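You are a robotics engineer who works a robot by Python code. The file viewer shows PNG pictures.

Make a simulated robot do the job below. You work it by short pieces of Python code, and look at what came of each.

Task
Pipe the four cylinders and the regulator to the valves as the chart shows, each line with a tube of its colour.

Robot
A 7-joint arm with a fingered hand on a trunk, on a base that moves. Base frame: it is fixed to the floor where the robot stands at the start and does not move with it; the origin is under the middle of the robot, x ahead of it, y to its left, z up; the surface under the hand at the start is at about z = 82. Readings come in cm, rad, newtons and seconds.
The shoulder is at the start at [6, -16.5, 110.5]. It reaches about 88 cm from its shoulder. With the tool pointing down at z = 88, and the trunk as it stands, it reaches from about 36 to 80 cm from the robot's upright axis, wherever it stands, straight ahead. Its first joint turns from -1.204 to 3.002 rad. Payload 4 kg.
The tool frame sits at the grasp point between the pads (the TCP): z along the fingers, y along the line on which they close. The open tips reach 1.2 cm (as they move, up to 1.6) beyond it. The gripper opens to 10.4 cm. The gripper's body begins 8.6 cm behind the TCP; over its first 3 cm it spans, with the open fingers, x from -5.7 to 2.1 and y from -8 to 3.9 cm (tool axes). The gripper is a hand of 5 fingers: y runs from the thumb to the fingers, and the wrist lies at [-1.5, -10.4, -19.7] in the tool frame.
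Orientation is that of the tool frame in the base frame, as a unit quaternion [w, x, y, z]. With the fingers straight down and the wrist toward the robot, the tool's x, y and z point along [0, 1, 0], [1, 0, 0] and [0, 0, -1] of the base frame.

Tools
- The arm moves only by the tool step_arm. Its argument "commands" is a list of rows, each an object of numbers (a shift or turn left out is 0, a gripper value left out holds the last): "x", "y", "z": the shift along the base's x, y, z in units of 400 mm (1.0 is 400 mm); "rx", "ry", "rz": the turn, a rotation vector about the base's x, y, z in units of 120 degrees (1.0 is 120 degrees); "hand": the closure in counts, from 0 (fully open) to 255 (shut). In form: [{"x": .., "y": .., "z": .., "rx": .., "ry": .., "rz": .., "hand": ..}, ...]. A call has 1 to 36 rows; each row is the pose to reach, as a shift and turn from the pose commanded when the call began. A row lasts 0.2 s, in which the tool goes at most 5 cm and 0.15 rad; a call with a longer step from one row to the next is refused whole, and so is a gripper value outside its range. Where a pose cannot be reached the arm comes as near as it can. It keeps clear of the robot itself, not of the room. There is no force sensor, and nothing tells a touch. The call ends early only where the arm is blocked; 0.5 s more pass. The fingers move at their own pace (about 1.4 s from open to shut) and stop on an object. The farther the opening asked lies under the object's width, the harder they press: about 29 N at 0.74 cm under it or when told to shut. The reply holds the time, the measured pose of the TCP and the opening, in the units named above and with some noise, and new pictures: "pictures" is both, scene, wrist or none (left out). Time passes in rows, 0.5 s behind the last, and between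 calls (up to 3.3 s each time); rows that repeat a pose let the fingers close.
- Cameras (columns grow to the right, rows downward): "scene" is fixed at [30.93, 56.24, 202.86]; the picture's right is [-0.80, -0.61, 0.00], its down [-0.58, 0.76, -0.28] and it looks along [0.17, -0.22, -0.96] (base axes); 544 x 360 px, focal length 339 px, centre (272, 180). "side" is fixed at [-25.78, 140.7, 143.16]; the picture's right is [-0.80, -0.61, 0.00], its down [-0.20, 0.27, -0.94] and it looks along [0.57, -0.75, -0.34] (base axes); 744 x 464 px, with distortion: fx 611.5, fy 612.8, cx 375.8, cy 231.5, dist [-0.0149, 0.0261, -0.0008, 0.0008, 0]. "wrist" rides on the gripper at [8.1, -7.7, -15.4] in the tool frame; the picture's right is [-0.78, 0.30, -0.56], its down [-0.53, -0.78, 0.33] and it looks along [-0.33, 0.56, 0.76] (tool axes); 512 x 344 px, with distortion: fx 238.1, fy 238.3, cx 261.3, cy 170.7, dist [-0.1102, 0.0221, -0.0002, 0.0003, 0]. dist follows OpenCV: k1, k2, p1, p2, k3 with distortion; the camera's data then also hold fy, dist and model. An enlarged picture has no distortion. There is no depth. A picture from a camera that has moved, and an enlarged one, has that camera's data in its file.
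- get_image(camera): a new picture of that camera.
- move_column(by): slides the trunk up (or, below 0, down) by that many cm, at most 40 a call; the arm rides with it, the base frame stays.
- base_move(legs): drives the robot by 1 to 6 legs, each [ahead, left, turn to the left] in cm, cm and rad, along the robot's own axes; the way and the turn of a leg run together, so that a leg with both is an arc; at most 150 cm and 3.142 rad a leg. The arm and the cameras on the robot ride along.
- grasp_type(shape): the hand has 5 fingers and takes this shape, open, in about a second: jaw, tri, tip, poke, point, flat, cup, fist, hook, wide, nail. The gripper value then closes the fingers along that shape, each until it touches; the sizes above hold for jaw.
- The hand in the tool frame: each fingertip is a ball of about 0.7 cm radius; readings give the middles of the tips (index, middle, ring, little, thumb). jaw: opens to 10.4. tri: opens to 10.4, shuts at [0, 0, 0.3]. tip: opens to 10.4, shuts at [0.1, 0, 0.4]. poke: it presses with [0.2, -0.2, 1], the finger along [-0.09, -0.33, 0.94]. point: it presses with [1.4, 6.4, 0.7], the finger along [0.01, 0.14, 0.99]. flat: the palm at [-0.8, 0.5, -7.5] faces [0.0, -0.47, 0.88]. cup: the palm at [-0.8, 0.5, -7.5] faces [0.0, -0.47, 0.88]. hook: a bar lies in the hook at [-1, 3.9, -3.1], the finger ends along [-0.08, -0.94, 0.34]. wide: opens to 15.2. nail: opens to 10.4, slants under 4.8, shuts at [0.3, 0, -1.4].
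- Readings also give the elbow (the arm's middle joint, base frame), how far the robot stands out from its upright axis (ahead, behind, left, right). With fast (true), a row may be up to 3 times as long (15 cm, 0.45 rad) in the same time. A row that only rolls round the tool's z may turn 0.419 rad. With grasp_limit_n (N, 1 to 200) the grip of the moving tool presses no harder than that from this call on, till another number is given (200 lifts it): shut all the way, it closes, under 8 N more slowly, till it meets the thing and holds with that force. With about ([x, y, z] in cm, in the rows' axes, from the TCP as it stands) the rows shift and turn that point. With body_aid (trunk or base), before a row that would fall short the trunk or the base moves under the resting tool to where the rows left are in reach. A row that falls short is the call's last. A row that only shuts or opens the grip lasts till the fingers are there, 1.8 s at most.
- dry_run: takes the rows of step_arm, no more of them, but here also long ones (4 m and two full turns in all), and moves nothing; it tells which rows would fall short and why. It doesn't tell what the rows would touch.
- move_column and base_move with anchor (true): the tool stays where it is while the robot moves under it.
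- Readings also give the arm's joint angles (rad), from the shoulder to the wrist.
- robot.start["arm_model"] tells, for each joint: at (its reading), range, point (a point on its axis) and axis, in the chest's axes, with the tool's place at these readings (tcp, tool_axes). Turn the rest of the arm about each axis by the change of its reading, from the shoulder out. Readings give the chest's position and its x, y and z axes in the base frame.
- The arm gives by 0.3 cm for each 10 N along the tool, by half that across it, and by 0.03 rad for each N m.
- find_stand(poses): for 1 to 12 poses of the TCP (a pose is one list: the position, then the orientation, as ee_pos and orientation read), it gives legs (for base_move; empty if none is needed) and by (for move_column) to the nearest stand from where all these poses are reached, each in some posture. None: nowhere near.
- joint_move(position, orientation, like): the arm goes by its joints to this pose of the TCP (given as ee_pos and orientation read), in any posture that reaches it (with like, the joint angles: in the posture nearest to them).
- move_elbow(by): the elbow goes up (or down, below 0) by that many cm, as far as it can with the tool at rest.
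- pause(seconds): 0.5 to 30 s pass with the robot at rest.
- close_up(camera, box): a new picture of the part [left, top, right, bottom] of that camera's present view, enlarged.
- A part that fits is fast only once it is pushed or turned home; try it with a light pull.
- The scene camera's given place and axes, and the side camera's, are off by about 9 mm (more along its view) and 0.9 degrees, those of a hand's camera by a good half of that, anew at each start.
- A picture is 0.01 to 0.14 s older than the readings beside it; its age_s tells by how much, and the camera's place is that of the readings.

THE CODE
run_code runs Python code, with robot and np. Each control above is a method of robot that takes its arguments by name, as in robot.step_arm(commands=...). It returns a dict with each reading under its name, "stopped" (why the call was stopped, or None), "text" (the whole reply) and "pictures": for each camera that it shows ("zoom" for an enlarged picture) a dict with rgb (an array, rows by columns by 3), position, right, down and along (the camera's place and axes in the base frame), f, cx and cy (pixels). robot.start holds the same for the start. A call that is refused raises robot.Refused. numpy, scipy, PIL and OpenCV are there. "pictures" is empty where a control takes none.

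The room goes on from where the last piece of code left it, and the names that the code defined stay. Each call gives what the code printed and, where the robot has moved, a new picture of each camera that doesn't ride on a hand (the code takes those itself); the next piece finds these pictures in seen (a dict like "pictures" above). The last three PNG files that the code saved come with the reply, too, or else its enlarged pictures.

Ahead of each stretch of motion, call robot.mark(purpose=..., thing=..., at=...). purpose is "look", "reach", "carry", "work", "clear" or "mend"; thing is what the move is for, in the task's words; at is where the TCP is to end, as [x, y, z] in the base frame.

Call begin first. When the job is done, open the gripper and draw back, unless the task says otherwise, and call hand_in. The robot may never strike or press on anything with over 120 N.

Request:
begin()

```text
The code runs in /workdir/runs/start0.
t: 0.0
ee_pos: [51.63, -7.33, 124.09]
orientation: [-0.001, 0.707, 0.707, 0.0]
finger_gap: 10.36
shape: jaw
fingertips: [[0.61, 5.74, 0.3], [-1.11, 5.9, 0.37], [-2.69, 5.86, 0.03], [-4.32, 5.7, -1.9], [-0.05, -5.96, 0.15]]
joint angles: [2.133, 0.583, -1.283, 1.595, -1.637, 1.813, -2.147]
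elbow: [30.54, -33.63, 126.73]
trunk travel left (down, up): [-60.0, 31.0]
robot x, y, heading: [-0.2, -0.2, -0.0]
stands out: [59.3, 24.0, 24.0, 41.4]
chest position: [0.27, -0.21, 110.53]
chest axes: [[1.0, 0.0, -0.0025], [0.0, 1.0, 0.0021], [0.0025, -0.0021, 1.0]]
at 0 s; pictures: scene, side
```

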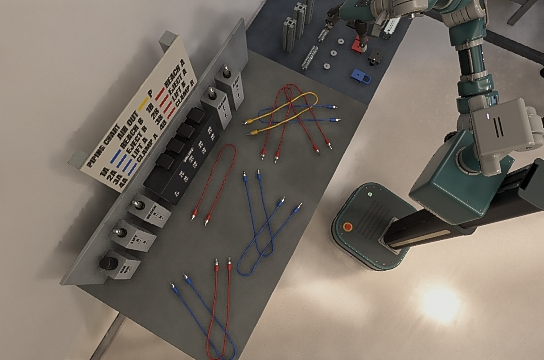

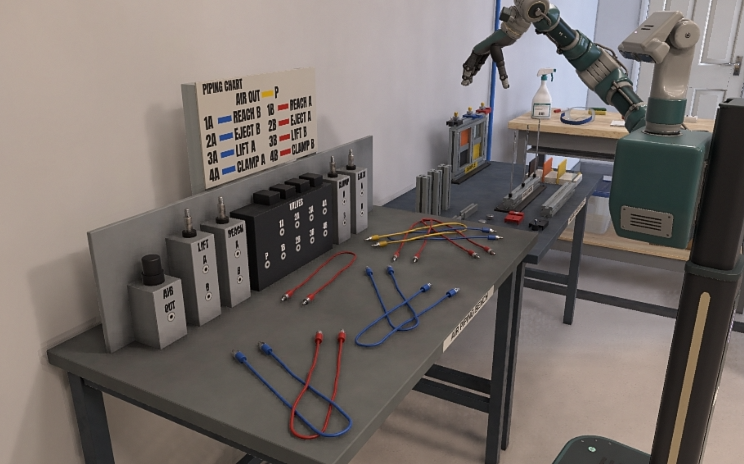

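```python
import os, json
print(robot.start.keys())
print(robot.start['arm_model'])
for k,v in robot.start['pictures'].items():
    print(k, {a:(b if a!='rgb' else b.shape) for a,b in v.items()})
r=robot.close_up(camera='side', box=[180,60,330,195])
r=robot.close_up(camera='side', box=[110,180,270,360])
r=robot.close_up(camera='side', box=[230,140,390,300])
print(r.keys()); print({a:(b if a!='rgb' else b.shape) for a,b in r['pictures']['zoom'].items()})
```

```text
dict_keys(['stopped', 'text', 't', 'ee_pos', 'orientation', 'finger_gap', 'shape', 'fingertips', 'joint angles', 'elbow', 'trunk travel left (down, up)', 'robot x, y, heading', 'stands out', 'chest position', 'chest axes', 'pictures', 'arm_model'])
{'at': [2.13297, 0.58259, -1.28264, 1.59506, -1.63729, 1.8141, -2.14745], 'range': [[-1.15192, 2.96706], [-0.40143, 2.56563], [-2.56563, 2.56563], [0.03491, 2.51327], [-2.86234, 2.86234], [-2.00713, 2.00713], [-3.00197, 3.00197]], 'point': [[5.72, -9.27, 0.02], [5.72, -16.27, 0.04], [12.92, -21.87, 4.61], [30.29, -33.34, 16.31], [34.55, -26.06, 22.45], [40.56, -8.33, 33.54], [43.89, -8.34, 29.16]], 'axis': [[0.0, -1.0, 0.0021], [0.5351, -0.0018, -0.8448], [0.7054, -0.5493, 0.448], [-0.6451, -0.2358, 0.7268], [0.2764, 0.8148, 0.5097], [-0.6679, 0.5441, -0.5077], [0.6041, -0.002, -0.7969]], 'slides': [False, False, False, False, False, False, False], 'tcp': [51.06, -6.87, 13.84], 'tool_axes': [[0.0002, 1.0, -0.0024], [1.0, -0.0002, 0.0028], [0.0028, -0.0024, -1.0]]}
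scene {'position': array([ 30.93,  56.24, 202.86]), 'right': array([-0.795 , -0.6066,  0.    ]), 'down': array([-0.5827,  0.7637, -0.2778]), 'along': array([ 0.1685, -0.2208, -0.9607]), 'f': 339.3, 'cx': 272.0, 'cy': 180.0, 'age_s': 0.019, 'rgb': (360, 544, 3)}
wrist {'position': array([ 43.94,   0.71, 139.43]), 'right': array([ 0.2977, -0.776 ,  0.5561]), 'down': array([-0.7768, -0.5355, -0.3316]), 'along': array([ 0.5551, -0.3333, -0.7621]), 'f': 238.1, 'cx': 261.3, 'cy': 170.7, 'fy': 238.3, 'dist': array([-0.1102,  0.0221, -0.0002,  0.0003,  0.    ]), 'model': 'radial', 'age_s': 0.043, 'rgb': (344, 512, 3)}
side {'position': array([-25.78, 140.7 , 143.16]), 'right': array([-0.7953, -0.6062,  0.    ]), 'down': array([-0.2037,  0.2672, -0.9419]), 'along': array([ 0.571, -0.749, -0.336]), 'f': 611.5, 'cx': 375.8, 'cy': 231.5, 'fy': 612.8, 'dist': array([-0.0149,  0.0261, -0.0008,  0.0008,  0.    ]), 'model': 'radial', 'age_s': 0.046, 'rgb': (464, 744, 3)}
dict_keys(['stopped', 'text', '2.89 times; it has an f, cx and cy of its own', 'pictures'])
{'position': array([-25.78, 140.7 , 143.16]), 'right': array([-0.7953, -0.6062,  0.    ]), 'down': array([-0.2037,  0.2672, -0.9419]), 'along': array([ 0.571, -0.749, -0.336]), 'f': 1766.9, 'cx': 562.5, 'cy': 263.8, 'age_s': 0.046, 'rgb': (462, 744, 3)}
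at 0 s; pictures: 002_zoom.png, 003_zoom.png, 004_zoom.png
```

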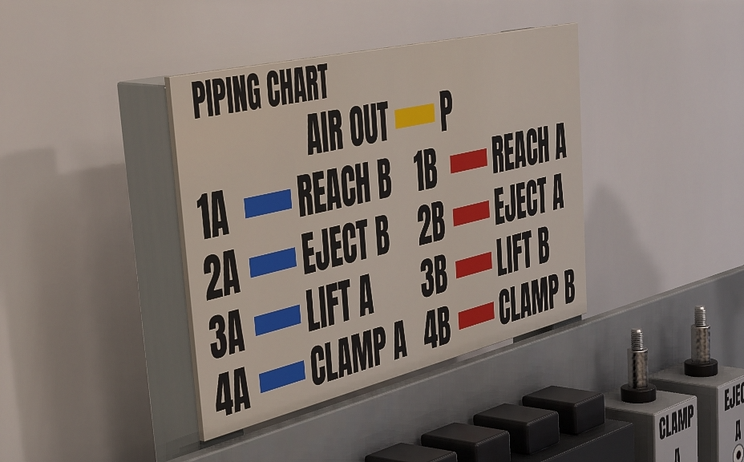

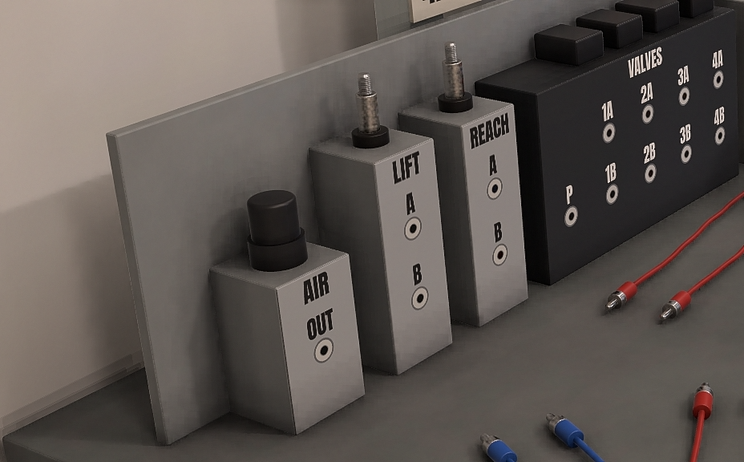

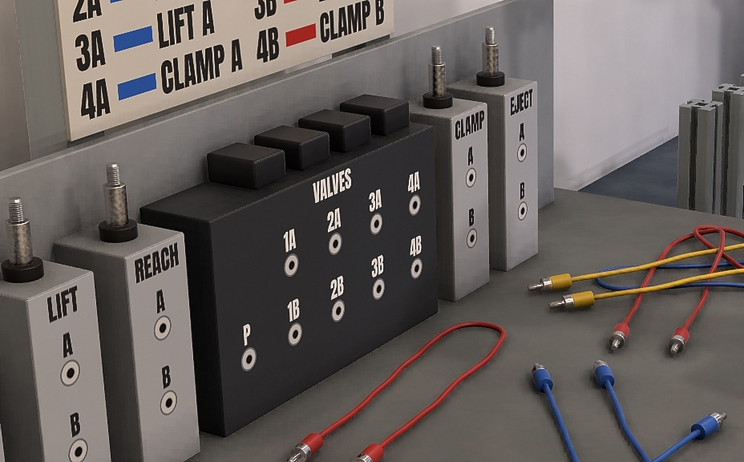

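```python
r=robot.close_up(camera='scene', box=[230,70,360,175])
r=robot.close_up(camera='scene', box=[180,135,320,285])
r=robot.close_up(camera='scene', box=[150,245,270,360])
```

```text
at 0 s; pictures: 005_zoom.png, 006_zoom.png, 007_zoom.png
```

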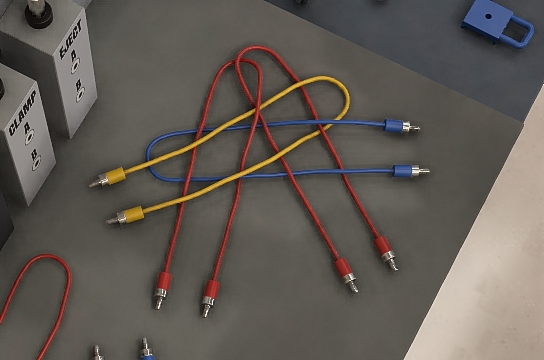

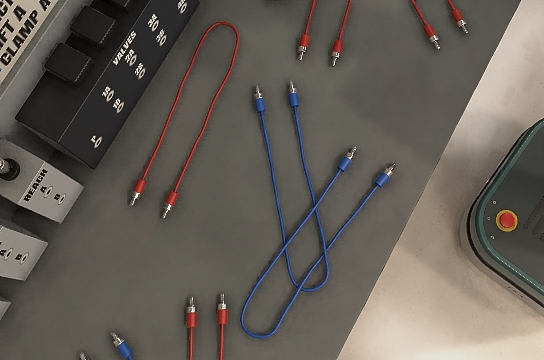

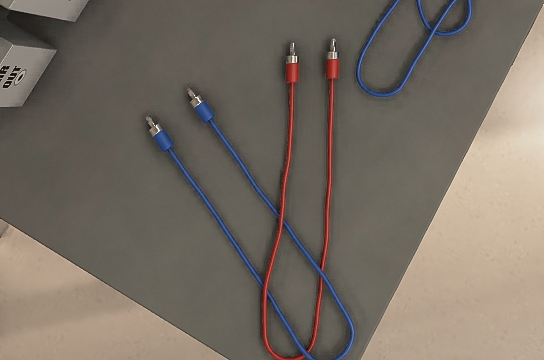

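```python
r=robot.close_up(camera='side', box=[355,195,515,290])
r=robot.close_up(camera='side', box=[270,240,470,360])
r=robot.close_up(camera='side', box=[210,320,400,450])
```

```text
at 0 s; pictures: 008_zoom.png, 009_zoom.png, 010_zoom.png
```

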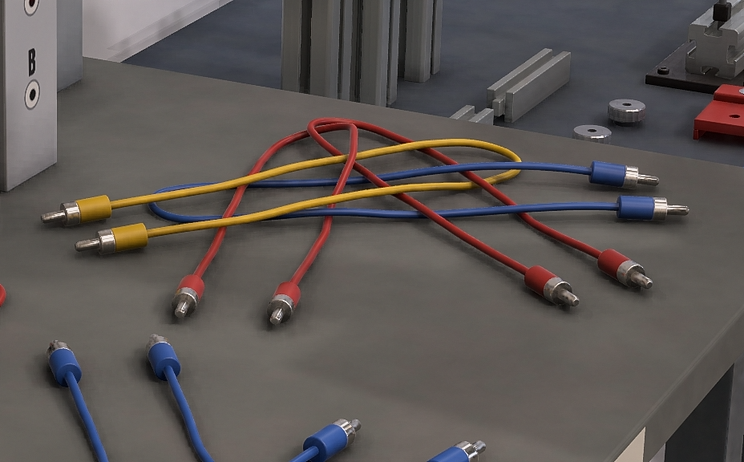

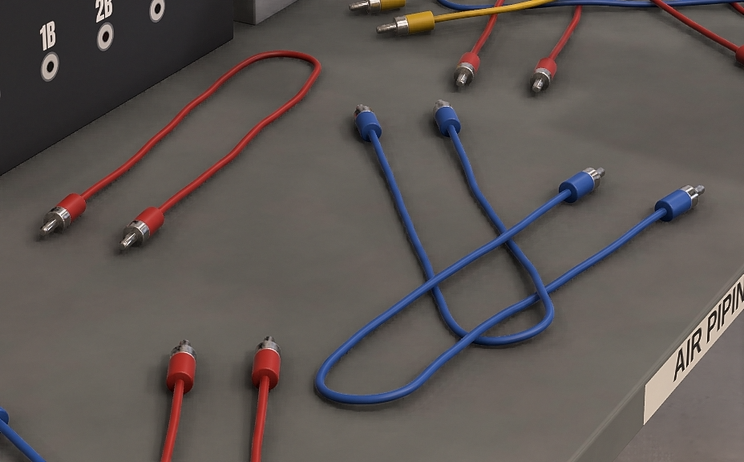

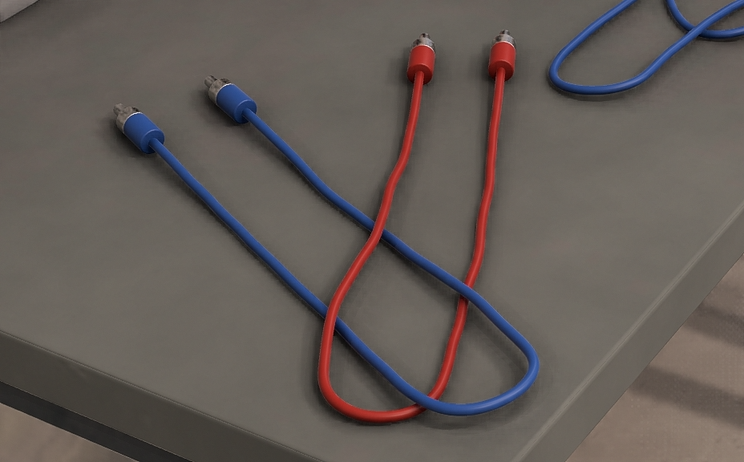

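```python
import cv2
from PIL import Image, ImageDraw
from scipy.spatial.transform import Rotation as Rot
from scipy.optimize import least_squares
np.set_printoptions(precision=2, suppress=True, linewidth=160)
def camR(c):
    R=np.array([c['right'],c['down'],c['along']],float)
    u,s,vt=np.linalg.svd(R); return u@vt
def Kd(c):
    K=np.array([[c['f'],0,c['cx']],[0,c.get('fy',c['f']),c['cy']],[0,0,1.]])
    d=np.array(c.get('dist',np.zeros(5)),float)
    return K,d
def ray(c,uv):
    K,d=Kd(c)
    p=cv2.undistortPointsIter(np.array(uv,float).reshape(-1,1,2),K,d,None,None,(cv2.TERM_CRITERIA_COUNT|cv2.TERM_CRITERIA_EPS,50,1e-9)).reshape(2)
    v=camR(c).T@np.array([p[0],p[1],1.]); return np.array(c['position'],float), v/np.linalg.norm(v)
def proj(c,P):
    K,d=Kd(c); P=np.array(P,float).reshape(-1,3)
    Q=(P-np.array(c['position']))@camR(c).T
    uv,_=cv2.projectPoints(Q,np.zeros(3),np.zeros(3),K,d)
    return uv.reshape(-1,2).squeeze()
def onz(c,uv,z):
    o,v=ray(c,uv); return o+v*(z-o[2])/v[2]
def tri(rays):
    A=np.zeros((3,3));b=np.zeros(3)
    for o,v in rays:
        M=np.eye(3)-np.outer(v,v);A+=M;b+=M@o
    p=np.linalg.solve(A,b)
    return p,[float(np.linalg.norm(np.cross(p-o,v))) for o,v in rays]
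def zoom(cam,box):
    return robot.close_up(camera=cam,box=[int(b) for b in box])['pictures']['zoom']
def save(img,name,scale=1):
    im=Image.fromarray(np.asarray(img).astype(np.uint8))
    if scale!=1: im=im.resize((int(im.width*scale),int(im.height*scale)),Image.BICUBIC)
    im.save(name)
S0=robot.start['pictures']
save(S0['wrist']['rgb'],'w0.png',2)
zA=zoom('scene',[100,190,190,290]); save(zA['rgb'],'a.png',2)
zB=zoom('scene',[150,75,250,205]); save(zB['rgb'],'b.png',2)
print(zA['f'],zB['f'])
```

```text
1221.4 939.5
at 0 s; pictures: w0.png, a.png, b.png
```

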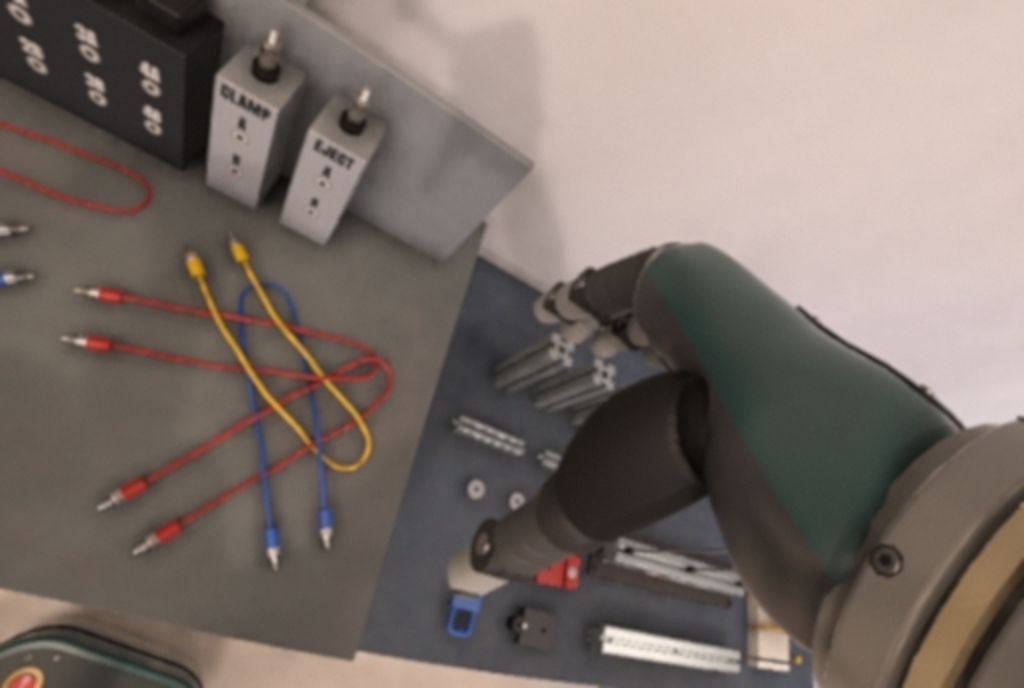

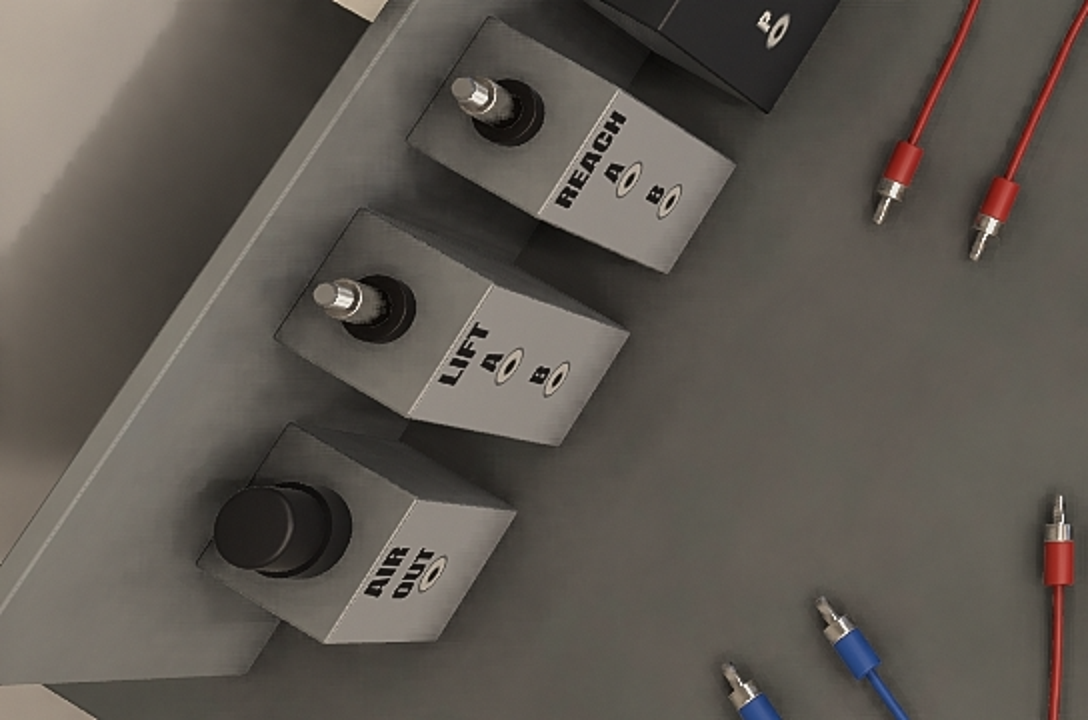

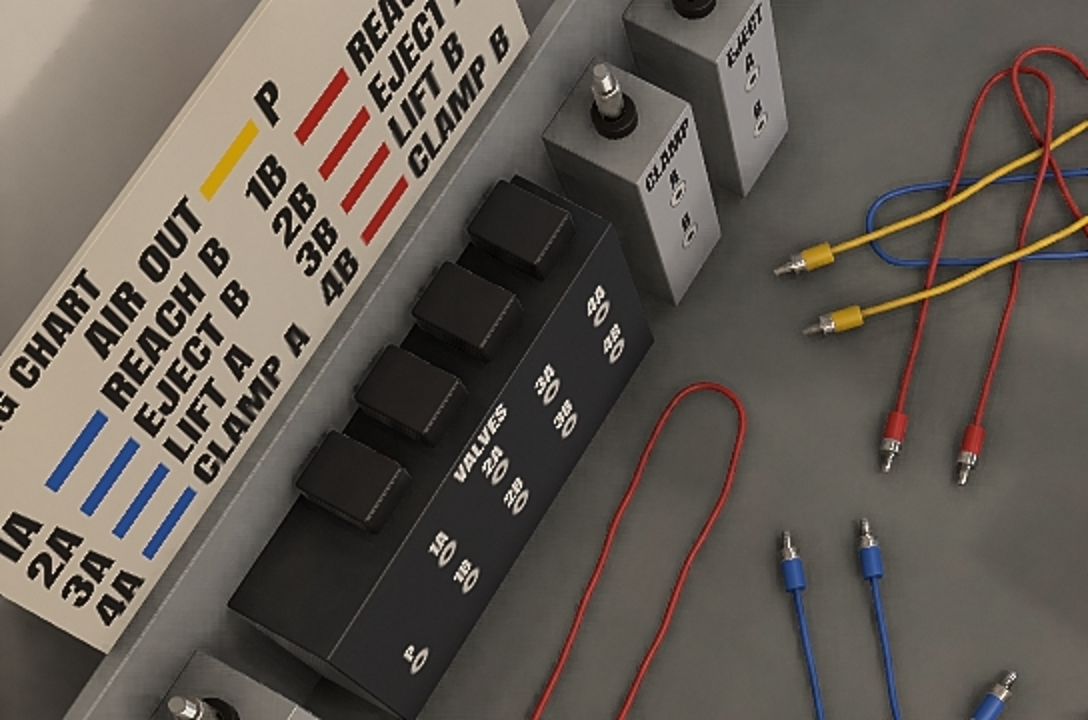

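```python
zS1=zoom('side',[110,180,270,360]); zS2=zoom('side',[230,140,390,300])
side_px={'AIR':(zS1,(324,350)),'LIFTA':(zS1,(413,228)),'LIFTB':(zS1,(420,298)),'REACHA':(zS1,(494,188)),'REACHB':(zS1,(500,255)),
'P':(zS2,(249,359)),'1A':(zS2,(291,265)),'2A':(zS2,(335,244)),'3A':(zS2,(376,224)),'4A':(zS2,(415,205)),
'1B':(zS2,(295,334)),'2B':(zS2,(338,310)),'3B':(zS2,(378,289)),'4B':(zS2,(417,268)),'CLAMPA':(zS2,(471,177)),'CLAMPB':(zS2,(472,238)),'EJECTA':(zS2,(522,152)),'EJECTB':(zS2,(522,211))}
sc_px={'AIR':(zA,(432,573)),'LIFTA':(zA,(510,366)),'LIFTB':(zA,(556,378)),'REACHA':(zA,(629,179)),'REACHB':(zA,(670,201)),
'P':(zB,(419,660)),'1A':(zB,(447,553)),'2A':(zB,(500,470)),'3A':(zB,(552,390)),'4A':(zB,(601,313)),
'1B':(zB,(470,579)),'2B':(zB,(520,501)),'3B':(zB,(569,424)),'4B':(zB,(616,350)),'CLAMPA':(zB,(678,193)),'CLAMPB':(zB,(690,235)),'EJECTA':(zB,(752,78)),'EJECTB':(zB,(760,124))}
P0={}
for k in side_px:
    p,e=tri([ray(*side_px[k]),ray(sc_px[k][0],np.array(sc_px[k][1])/2-0.25)])
    P0[k]=p; print(k,p,np.round(e,2))
save(zS1['rgb'],'a.png')
```

```text
AIR [68.96 81.78 88.89] [0.58 0.58]
LIFTA [70.24 71.98 95.07] [0.6 0.6]
LIFTB [70.37 71.96 89.  ] [0.66 0.66]
REACHA [71.63 62.7  95.17] [0.67 0.67]
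REACHB [71.69 62.67 89.07] [0.73 0.73]
P [73.06 53.38 89.19] [0.84 0.84]
1A [73.83 47.57 95.28] [0.84 0.84]
2A [74.74 41.65 95.26] [0.89 0.89]
3A [75.58 35.79 95.3 ] [0.92 0.92]
4A [76.37 30.02 95.4 ] [1.02 1.02]
1B [73.96 47.49 89.22] [0.89 0.89]
2B [74.77 41.67 89.34] [0.92 0.92]
3B [75.69 35.78 89.28] [0.95 0.95]
4B [76.45 29.97 89.41] [1.06 1.06]
CLAMPA [77.73 20.77 95.52] [1.08 1.08]
CLAMPB [77.81 20.7  89.46] [1.09 1.09]
EJECTA [79.08 11.55 95.59] [1.15 1.15]
EJECTB [79.24 11.44 89.46] [1.16 1.16]
at 0 s; pictures: a.png
```

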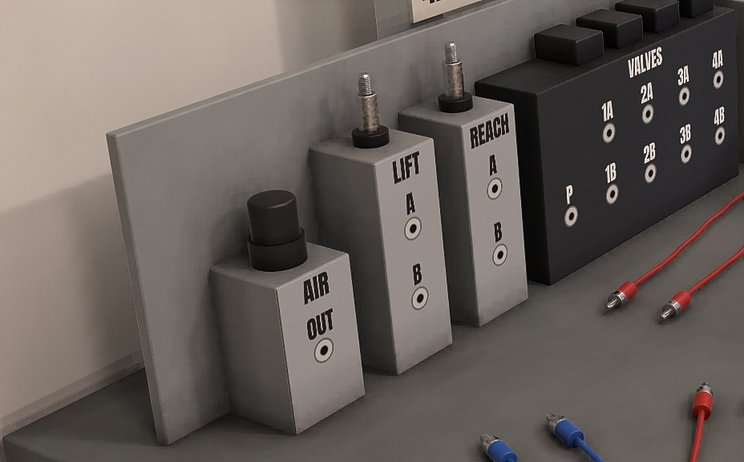

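```python
import time
z1=zoom('side',[440,0,600,100]); save(z1['rgb'],'a.png',1.5)
z2=zoom('side',[250,250,330,310]); save(z2['rgb'],'b.png',1.5)
z3=zoom('scene',[175,190,235,240]); save(z3['rgb'],'c.png',2)
print(z1['f'],z2['f'],z3['f'])
```

```text
2825.6 4702.9 2442.7
at 0 s; pictures: a.png, b.png, c.png
```

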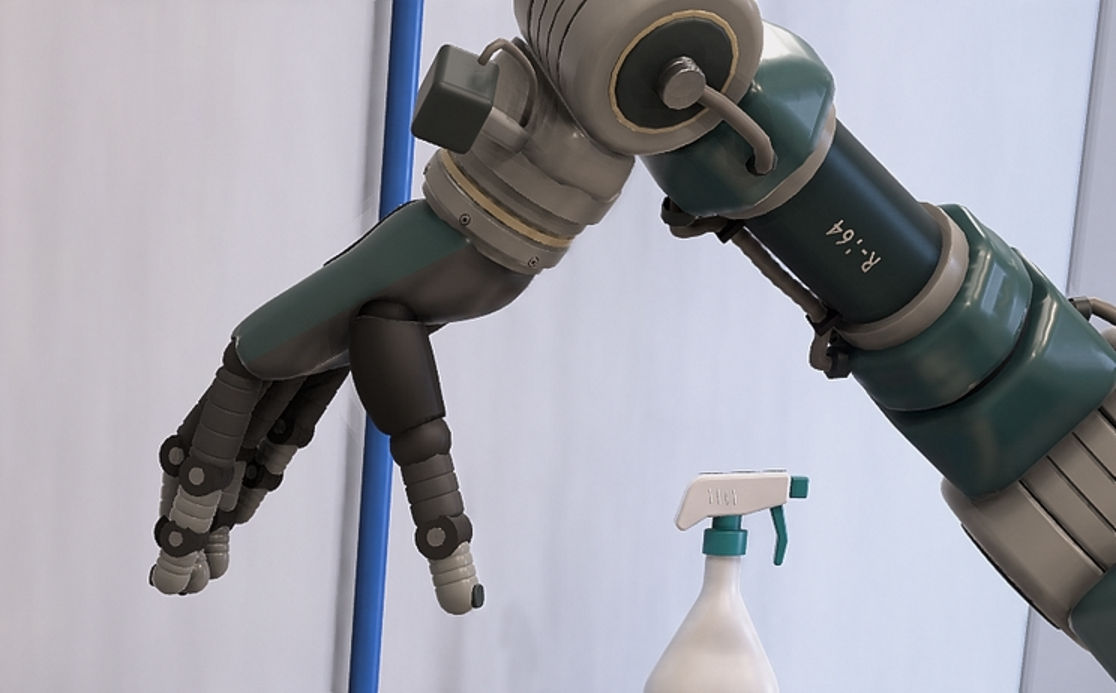

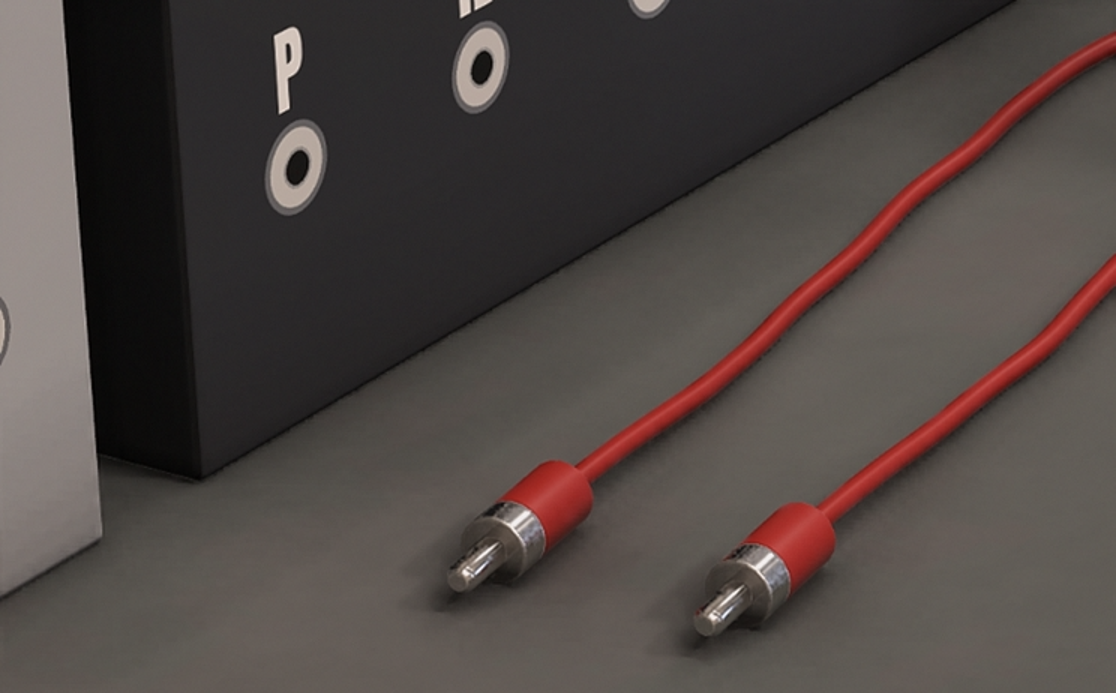

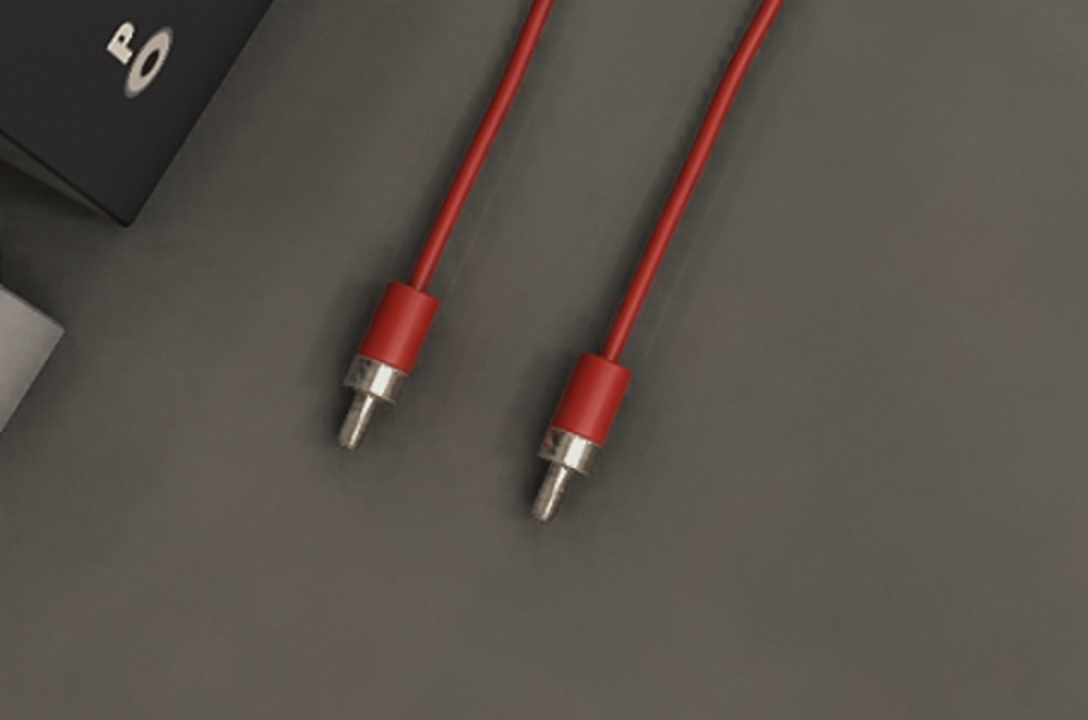

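```python
def tile(cam,c0,P,half=None):
    # 6x zoom about the 3D point P
    uv=proj(c0,P); H,W=c0['rgb'].shape[:2]
    hw,hh=W/12,H/12
    l=int(np.clip(round(uv[0]-hw),0,W-2*hw)); t=int(np.clip(round(uv[1]-hh),0,H-2*hh))
    return zoom(cam,[l,t,l+int(2*hw),t+int(2*hh)])
def crop(c,uv,r=40,s=4):
    M=np.array([[s,0,s*r-s*uv[0]],[0,s,s*r-s*uv[1]]],float)
    return cv2.warpAffine(np.asarray(c['rgb']).astype(np.uint8),M,(2*r*s,2*r*s),flags=cv2.INTER_CUBIC)
def mosaic(ims,n):
    ims=list(ims)
    while len(ims)%n: ims.append(np.zeros_like(ims[0]))
    return np.vstack([np.hstack(ims[i:i+n]) for i in range(0,len(ims),n)])
def through(c_from,uv,c_to):
    o,v=ray(c_from,uv); return proj(c_to,o+100*v)
names=list(P0)
tiles={}
for cam,px in (('side',side_px),('scene',sc_px)):
    for k in names:
        c,uv=px[k]
        if cam=='scene': uv=np.array(uv)/2-0.25
        o,v=ray(c,uv)
        z=tile(cam,S0[cam],o+130*v)
        tiles[cam,k]=(z,proj(z,o+130*v))
for cam,fn in (('side','a.png'),('scene','b.png')):
    ims=[]
    for k in names:
        z,uv=tiles[cam,k]; im=crop(z,uv,32,3); cv2.drawMarker(im,(96,96),(0,255,0),cv2.MARKER_CROSS,8,1); ims.append(im)
    save(mosaic(ims,6),fn)
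```

```text
at 0 s; pictures: a.png, b.png
```

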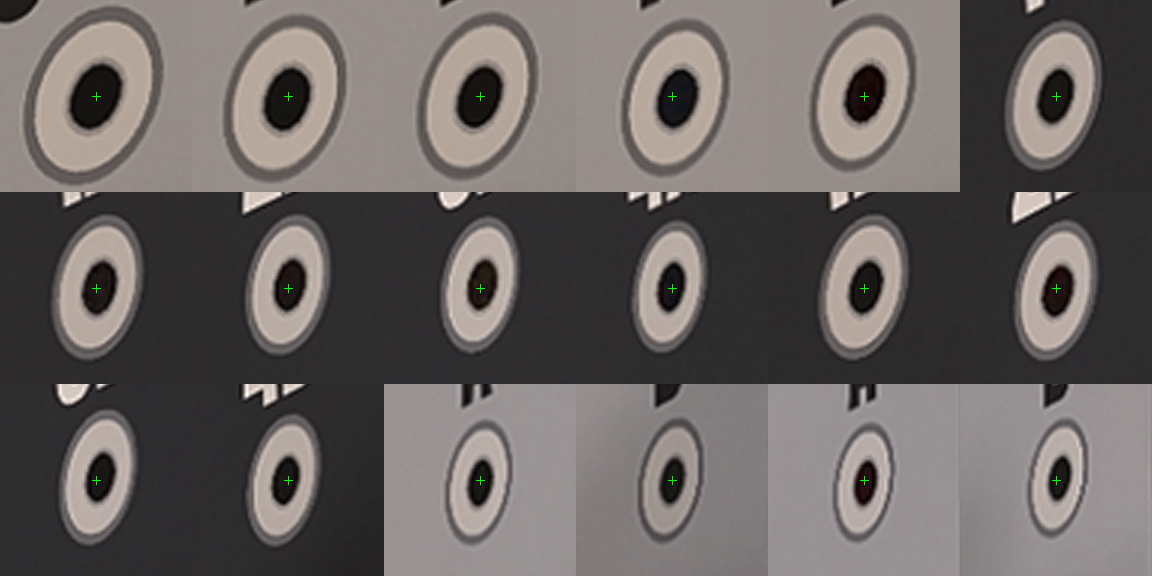

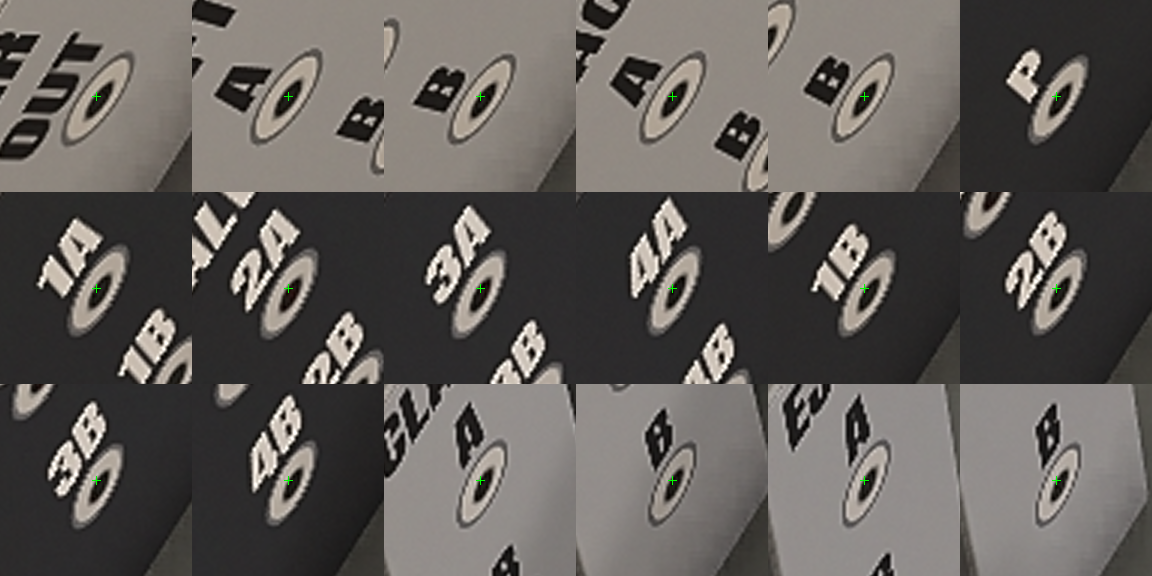

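```python
from scipy.ndimage import map_coordinates, gaussian_filter
from scipy.optimize import minimize
PAN_YAW=np.arctan2(79.15-68.96,81.78-11.5)
def pan_axes(yaw=None):
    yaw=PAN_YAW if yaw is None else yaw
    return np.array([np.cos(yaw),np.sin(yaw),0]),np.array([-np.sin(yaw),np.cos(yaw),0]),np.array([0,0,1.])
def ring_fit(c,P,uv0,search=0,R=0.95):
    a,l,u=pan_axes()
    J=np.array([(proj(c,P+0.1*l)-proj(c,P-0.1*l))/0.2,(proj(c,P+0.1*u)-proj(c,P-0.1*u))/0.2]).T
    g=gaussian_filter(np.asarray(c['rgb']).astype(float).mean(2),0.7)
    rr=np.linspace(0.05,R,19); th=np.linspace(0,2*np.pi,48,endpoint=False)
    off=np.einsum('ij,jrt->irt',J,np.array([np.outer(rr,np.cos(th)),np.outer(rr,np.sin(th))]))
    def samp(uv): return map_coordinates(g,[uv[1]+off[1],uv[0]+off[0]],order=1,mode='nearest')
    def cost(uv):
        s=samp(uv); m=s.mean(1); return ((s-m[:,None])**2).mean()/(s.var()+1e-6)
    best=np.array(uv0,float)
    if search:
        st=max(1,np.linalg.svd(J)[1][-1]*0.15)
        cand=[best+np.array([i,j]) for i in np.arange(-search,search+.1,st) for j in np.arange(-search,search+.1,st)]
        def sc(uv):
            s=samp(uv); return cost(uv)+(0 if s[9:14].mean()-s[:4].mean()>30 else 1)
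        best=min(cand,key=sc)
    r=minimize(cost,best,method='Nelder-Mead',options=dict(initial_simplex=best+np.array([[0,0],[1,0],[0,1]]),xatol=0.02,fatol=1e-6))
    return r.x,r.fun
OBS=[]  # (cam, camera dict without picture, point name, uv, sigma px, frame id)
def light(c): return {k:v for k,v in c.items() if k!='rgb'}
for (cam,k),(z,uv) in tiles.items():
    q,f=ring_fit(z,P0[k],uv)
    OBS.append((cam,light(z),k,q,0.5,None))
    print(cam,k,q-uv,round(f,3))
for i in range(4):
    r=robot.get_image(camera='wrist'); c=r['pictures']['wrist']; print(list(r.keys()),c['position'],np.round(c['along']*1000,1))
```

```text
side AIR [-0.5   0.01] 0.009
side LIFTA [-0.66  0.86] 0.011
side LIFTB [-0.52  0.15] 0.012
side REACHA [1.44 0.68] 0.009
side REACHB [ 0.06 -0.95] 0.012
side P [-0.45 -0.13] 0.014
side 1A [ 0.85 -0.28] 0.015
side 2A [ 0.31 -1.1 ] 0.015
side 3A [ 0.39 -1.23] 0.018
side 4A [-0.55 -0.48] 0.015
side 1B [ 0.27 -0.35] 0.016
side 2B [0.28 0.86] 0.016
side 3B [ 1.15 -1.06] 0.02
side 4B [-1.12  0.01] 0.019
side CLAMPA [-0.15  0.82] 0.012
side CLAMPB [-0.15  0.14] 0.015
side EJECTA [0.26 0.88] 0.015
side EJECTB [ 1.01 -0.66] 0.015
scene AIR [0.93 1.25] 0.03
scene LIFTA [-0.16  0.68] 0.034
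scene LIFTB [0.96 1.37] 0.036
scene REACHA [0.57 0.92] 0.028
scene REACHB [0.09 0.91] 0.036
scene P [1.05 1.26] 0.053
scene 1A [0.94 0.94] 0.054
scene 2A [0.54 2.06] 0.045
scene 3A [-0.12  2.11] 0.051
scene 4A [1.04 1.03] 0.044
scene 1B [1.21 1.96] 0.058
scene 2B [1.02 1.59] 0.05
scene 3B [0.76 2.06] 0.059
scene 4B [1.33 1.21] 0.053
scene CLAMPA [1.   1.54] 0.028
scene CLAMPB [0.45 1.45] 0.034
scene EJECTA [1.02 1.38] 0.032
scene EJECTB [0.96 1.76] 0.034
['stopped', 'text', 'taken', 'pictures'] [ 43.94   0.71 139.43] [ 555.1 -333.3 -762.1]
['stopped', 'text', 'taken', 'pictures'] [ 43.94   0.71 139.43] [ 555.1 -333.3 -762.1]
['stopped', 'text', 'taken', 'pictures'] [ 43.94   0.71 139.43] [ 555.1 -333.3 -762.1]
['stopped', 'text', 'taken', 'pictures'] [ 43.94   0.71 139.43] [ 555.1 -333.3 -762.1]
at 0 s; pictures: none, as the robot has not moved
```

```python
W0=S0['wrist']
guess={'2B':(18,12),'3A':(86,50),'3B':(97,98),'4A':(150,84),'4B':(154,128),'CLAMPA':(241,138),'CLAMPB':(236,171),'EJECTA':(323,183),'EJECTB':(313,211),'2Bx':(37,66)}
for k in ['2A','2B','3A','3B','4A','4B','CLAMPA','CLAMPB','EJECTA','EJECTB']: print(k,proj(W0,P0[k])*2)
zw1=zoom('wrist',[0,0,110,74]); zw2=zoom('wrist',[85,50,195,124])
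save(zw1['rgb'],'a.png',2); save(zw2['rgb'],'b.png',2)
print(light(zw1))
```

```text
2A [ 0.69 -4.56]
2B [21.72 50.23]
3A [75.22 37.31]
3B [86.21 84.63]
4A [137.83  71.74]
4B [142.06 114.28]
CLAMPA [229.82 121.72]
CLAMPB [226.22 158.71]
EJECTA [314.58 168.35]
EJECTB [304.71 199.99]
{'position': array([ 43.94,   0.71, 139.43]), 'right': array([ 0.3 , -0.78,  0.56]), 'down': array([-0.78, -0.54, -0.33]), 'along': array([ 0.56, -0.33, -0.76]), 'f': 861.1, 'cx': 1095.7, 'cy': 715.9, 'age_s': 0.043}
at 0 s; pictures: a.png, b.png
```

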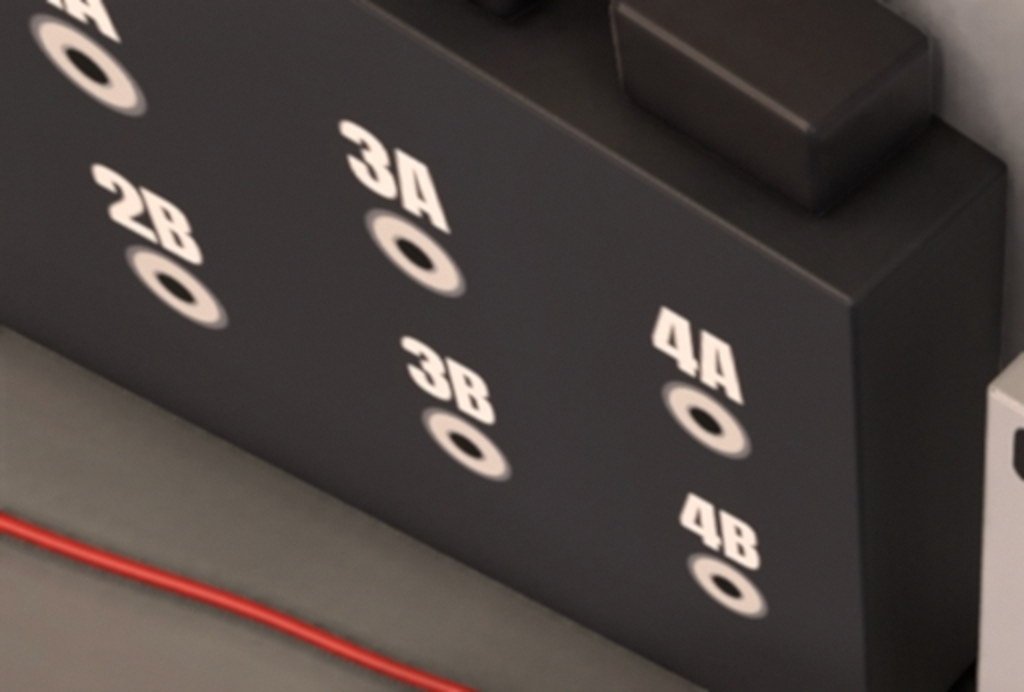

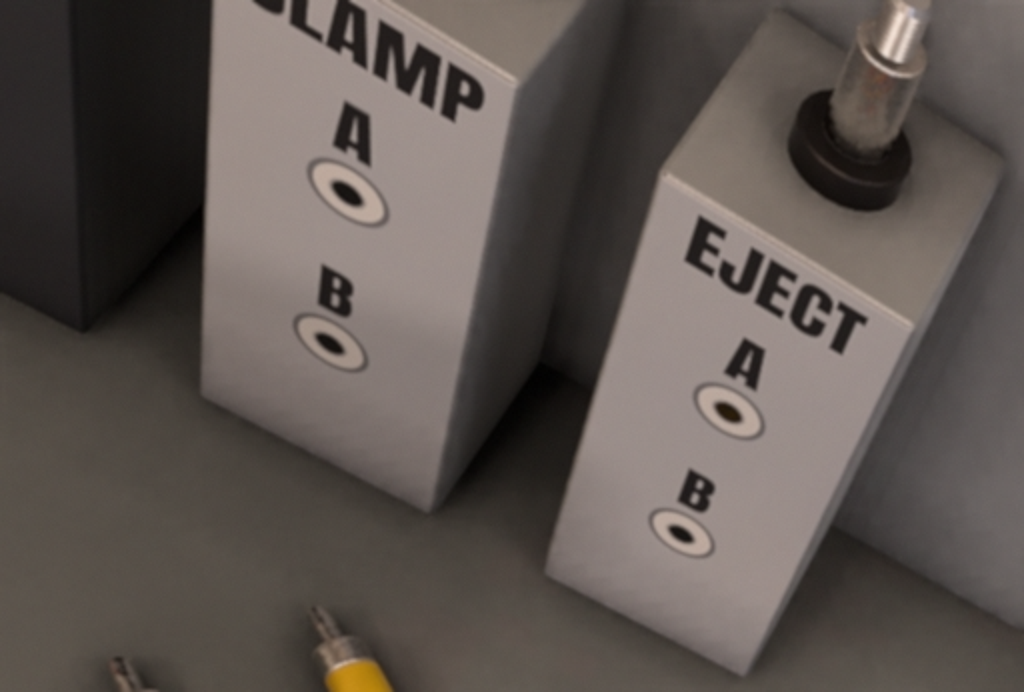

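```python
def q2R(q): return Rot.from_quat([q[1],q[2],q[3],q[0]]).as_matrix()
def R2q(R):
    q=Rot.from_matrix(R).as_quat(); return [float(q[3]),float(q[0]),float(q[1]),float(q[2])]
for z,d in ((zw1,{'2A':(89,66),'2B':(176,287),'3A':(415,253),'3B':(466,444),'4A':(706,420),'4B':(727,585)}),(zw2,{'CLAMPA':(348,192),'CLAMPB':(330,343),'EJECTA':(728,411),'EJECTB':(681,533)})):
    for k,uv in d.items():
        q,f=ring_fit(z,P0[k],np.array(uv)/2-0.25); OBS.append(('wrist',light(z),k,q,0.4,0)); print(k,q,round(f,3))
FIX={}  # points of known place: name -> (P, sigma)
st=robot.start; Rt=q2R(st['orientation']); pt=np.array(st['ee_pos'])
FIX['thumb0']=(pt+Rt@np.array([0,-5.98,0.17]),0.12); FIX['index0']=(pt+Rt@np.array([0.6,5.8,0.3]),0.12)
OBS.append(('side',light(z1),'thumb0',np.array([457,594])/1.5,1.5,None)); OBS.append(('side',light(z1),'index0',np.array([172,574])/1.5,1.5,None))
FREE={}
cols=['AIR','LIFT','REACH','P','1','2','3','4','CLAMP','EJECT']
def colrow(k):
    if k in('AIR','P'): return k,0
    return k[:-1],(1 if k[-1]=='A' else 0)
CAL={'scene':np.zeros(6),'side':np.zeros(6),'wrist':np.zeros(6)}; FR={}
def corr(c,d,fr=None):
    R=camR(c); p=np.array(c['position'],float)
    if fr is not None:
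        p=p+fr[:3]; R=R@Rot.from_rotvec(fr[3:]).as_matrix().T
    p=p+R.T@d[:3]; R=Rot.from_rotvec(d[3:]).as_matrix()@R
    o=dict(c); o.update(position=p,right=R[0],down=R[1],along=R[2]); return o
PANX=np.r_[P0['P'][:2],PAN_YAW,89.2,6.0,[ (P0[c if c in P0 else c+'B']-P0['P'])@pan_axes()[1] for c in cols if c!='P']]
def ports(px):
    a,l,u=pan_axes(px[2]); s=dict(zip([c for c in cols if c!='P'],px[5:])); s['P']=0
    return {k:np.r_[px[:2],px[3]]+l*s[colrow(k)[0]]+u*px[4]*colrow(k)[1] for k in names}
def fastproj(c,R,p,P):
    Q=R@(P-p); x,y=Q[0]/Q[2],Q[1]/Q[2]
    if 'dist' in c:
        k1,k2,p1,p2,k3=c['dist']; r2=x*x+y*y; s=1+k1*r2+k2*r2*r2
        x,y=x*s+2*p1*x*y+p2*(r2+2*x*x), y*s+p1*(r2+2*y*y)+2*p2*x*y
    return np.array([c['f']*x+c['cx'],c.get('fy',c['f'])*y+c['cy']])
def BA(verbose=True,sp=0.04,sr=0.0015):
    global PANX,PORT,PAN_YAW,COV
    fids=sorted({o[5] for o in OBS if o[5] is not None}); fp=list(FREE)+list(FIX)
    x0=np.r_[CAL['scene'],CAL['side'],CAL['wrist'],PANX,np.concatenate([FR.get(f,np.zeros(6)) for f in fids]),np.concatenate([FREE[k] if k in FREE else FIX[k][0] for k in fp])]
    R0=[camR(o[1]) for o in OBS]; n=len(PANX)
    def un(x):
        cal={'scene':x[:6],'side':x[6:12],'wrist':x[12:18]}; px=x[18:18+n]; i=18+n
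        fr={f:x[i+6*j:i+6*j+6] for j,f in enumerate(fids)}; i+=6*len(fids)
        pts=ports(px); pts.update({k:x[i+3*j:i+3*j+3] for j,k in enumerate(fp)})
        return cal,px,fr,pts
    def res(x,raw=False):
        cal,px,fr,pts=un(x); r=[]
        Rc={k:Rot.from_rotvec(v[3:]).as_matrix() for k,v in cal.items()}; Rf={k:Rot.from_rotvec(v[3:]).as_matrix() for k,v in fr.items()}
        for (cam,c,k,uv,s,f),R in zip(OBS,R0):
            p=c['position']
            if f is not None: p=p+fr[f][:3]; R=R@Rf[f].T
            p=p+R.T@cal[cam][:3]; R=Rc[cam]@R
            r.append((fastproj(c,R,p,pts[k])-uv)/(1 if raw else s))
        if raw: return np.array(r)
        for cam,s in(('scene',1),('side',1),('wrist',.55)): r.append(cal[cam]/(s*np.array([.55,.55,.9,.01,.01,.01])))
        for f in fids: r.append(fr[f]/np.array([sp]*3+[sr]*3))
        for k in FIX: r.append((pts[k]-FIX[k][0])/FIX[k][1])
        return np.concatenate(r)
    s=least_squares(res,x0,x_scale='jac',loss='soft_l1',f_scale=3)
    cal,PANX,fr,pts=un(s.x); CAL.update(cal); FR.update(fr); PORT=ports(PANX); PAN_YAW=PANX[2]
    for k in FREE: FREE[k]=pts[k]
    COV=np.sqrt(np.diag(np.linalg.pinv(s.jac.T@s.jac)))
    rr=res(s.x,True)
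    if verbose:
        print('cost',round(s.cost,1),'n',len(OBS))
        for i,k in enumerate(CAL): print(k,CAL[k][:3],np.degrees(CAL[k][3:]),'+-',COV[6*i:6*i+3],np.degrees(COV[6*i+3:6*i+6]))
        print('panel',PANX[:2],np.degrees(PANX[2]).round(2),PANX[3:],'+-',COV[18:23])
        for o,e in zip(OBS,rr):
            if np.linalg.norm(e)>3*o[4]: print('  big',o[0],o[2],o[5],e)
    return rr
rr=BA()
print(rr[-12:])
```

```text
2A [43.23 32.49] 0.025
2B [ 87.57 143.46] 0.029
3A [207.09 126.52] 0.026
3B [232.67 222.14] 0.029
4A [352.54 209.92] 0.021
4B [363.01 292.73] 0.026
CLAMPA [173.25  96.36] 0.013
CLAMPB [164.5  171.36] 0.014
EJECTA [363.76 205.68] 0.012
EJECTB [340.12 266.55] 0.012
cost 6.2 n 48
scene [ 0.64 -0.28 -0.46] [ 0.35 -0.53 -0.41] +- [0.3  0.36 0.43] [0.11 0.12 0.16]
side [-0.39  0.64  0.48] [0.34 0.02 0.12] +- [0.46 0.26 0.73] [0.08 0.16 0.11]
wrist [-0.05  0.16 -0.32] [ 0.07 -0.03  0.5 ] +- [0.26 0.18 0.23] [0.18 0.13 0.16]
panel [72.88 53.06] 8.34 [ 87.33   6.03  29.09  19.06   9.52  -6.03 -12.04 -18.05 -24.07 -33.6  -43.12] +- [0.3  0.31 0.   0.27 0.03]
[[-0.07  0.  ]
 [-0.    0.08]
 [ 0.01 -0.04]
 [ 0.05  0.01]
 [ 0.01 -0.07]
 [ 0.05  0.  ]
 [-0.04  0.02]
 [-0.04  0.07]
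 [ 0.05 -0.04]
 [-0.02 -0.01]
 [ 0.31 -0.24]
 [ 0.01  0.42]]
at 0 s; pictures: none, as the robot has not moved
```

```python
def C(cam,c,f=None): return corr(c,CAL[cam],FR.get(f) if f is not None else None)
def T2(a,b):
    p,e=tri([ray(C(a[0],a[1]),a[2]),ray(C(b[0],b[1]),b[2])]); return p,np.round(e,2)
h=lambda uv:np.array(uv)/2-0.25
a_,l_,u_=pan_axes()
def pc(p): d=np.array(p)-PORT['P']; return np.array([d@a_,d@l_,p[2]])
for nm,s,t in [('valve bottom corner',(zS1,(549,286)),(zA,h((767,113)))),('reach bottom R',(zS1,(529,299)),(zA,h((736,166)))),('reach bottom L',(zS1,(479,327)),(zA,h((667,273)))),
   ('lift bottom L',(zS1,(398,375)),(zA,h((558,446)))),('air bottom L',(zS1,(296,435)),(zA,h((437,640)))),('air bottom R',(zS1,(365,395)),(zA,h((516,511)))),
   ('lift top L',(zS1,(375,165)),(zA,h((408,416)))),('air top L',(zS1,(276,286)),(zA,h((327,643)))),('lift rod',(zS1,(364,75)),(zA,h((327,294)))),('valve top L',(zS1,(537,95)),(zB,h((330,657)))),('lift back',(zS1,(310,147)),(zA,h((275,337))))]:
    p,e=T2(('side',)+s,('scene',)+t); print(nm,p,pc(p),e)
sc=C('scene',S0['scene']); 
for uv in [(367,106),(238,360),(248,47),(76,285)]: print(uv,onz(sc,uv,81.3))
zt=[zoom('scene',[232,72,352,170]),zoom('scene',[225,160,315,235]),zoom('scene',[160,245,250,305])]
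for z,n in zip(zt,'abc'): save(z['rgb'],n+'.png',2)
```

```text
valve bottom corner [72.56 56.48 81.81] [ 0.18  3.43 81.81] [0.01 0.01]
reach bottom R [71.95 59.42 81.86] [ 0.01  6.43 81.86] [0.06 0.06]
reach bottom L [71.19 65.56 81.85] [ 0.14 12.61 81.85] [0.01 0.01]
lift bottom L [69.75 74.99 81.89] [ 0.08 22.15 81.89] [0.03 0.03]
air bottom L [68.26 85.21 81.84] [ 0.09 32.47 81.84] [0.03 0.03]
air bottom R [69.28 78.48 81.83] [ 0.13 25.67 81.83] [0.05 0.05]
lift top L [69.8  74.98 99.71] [ 0.13 22.13 99.71] [0.04 0.04]
air top L [68.19 85.2  93.97] [ 0.02 32.47 93.97] [0.06 0.06]
lift rod [ 73.58  72.4  105.4 ] [  3.49  19.04 105.4 ] [0.02 0.02]
valve top L [72.62 56.23 99.66] [ 0.2   3.17 99.66] [0.02 0.02]
lift back [76.47 75.94 99.89] [ 6.87 22.11 99.89] [0.01 0.01]
(367, 106) [ 38.57 -19.76  81.3 ]
(238, 360) [22.92 82.91 81.3 ]
(248, 47) [ 93.36 -12.84  81.3 ]
(76, 285) [81.79 97.86 81.3 ]
at 0 s; pictures: a.png, b.png, c.png
```

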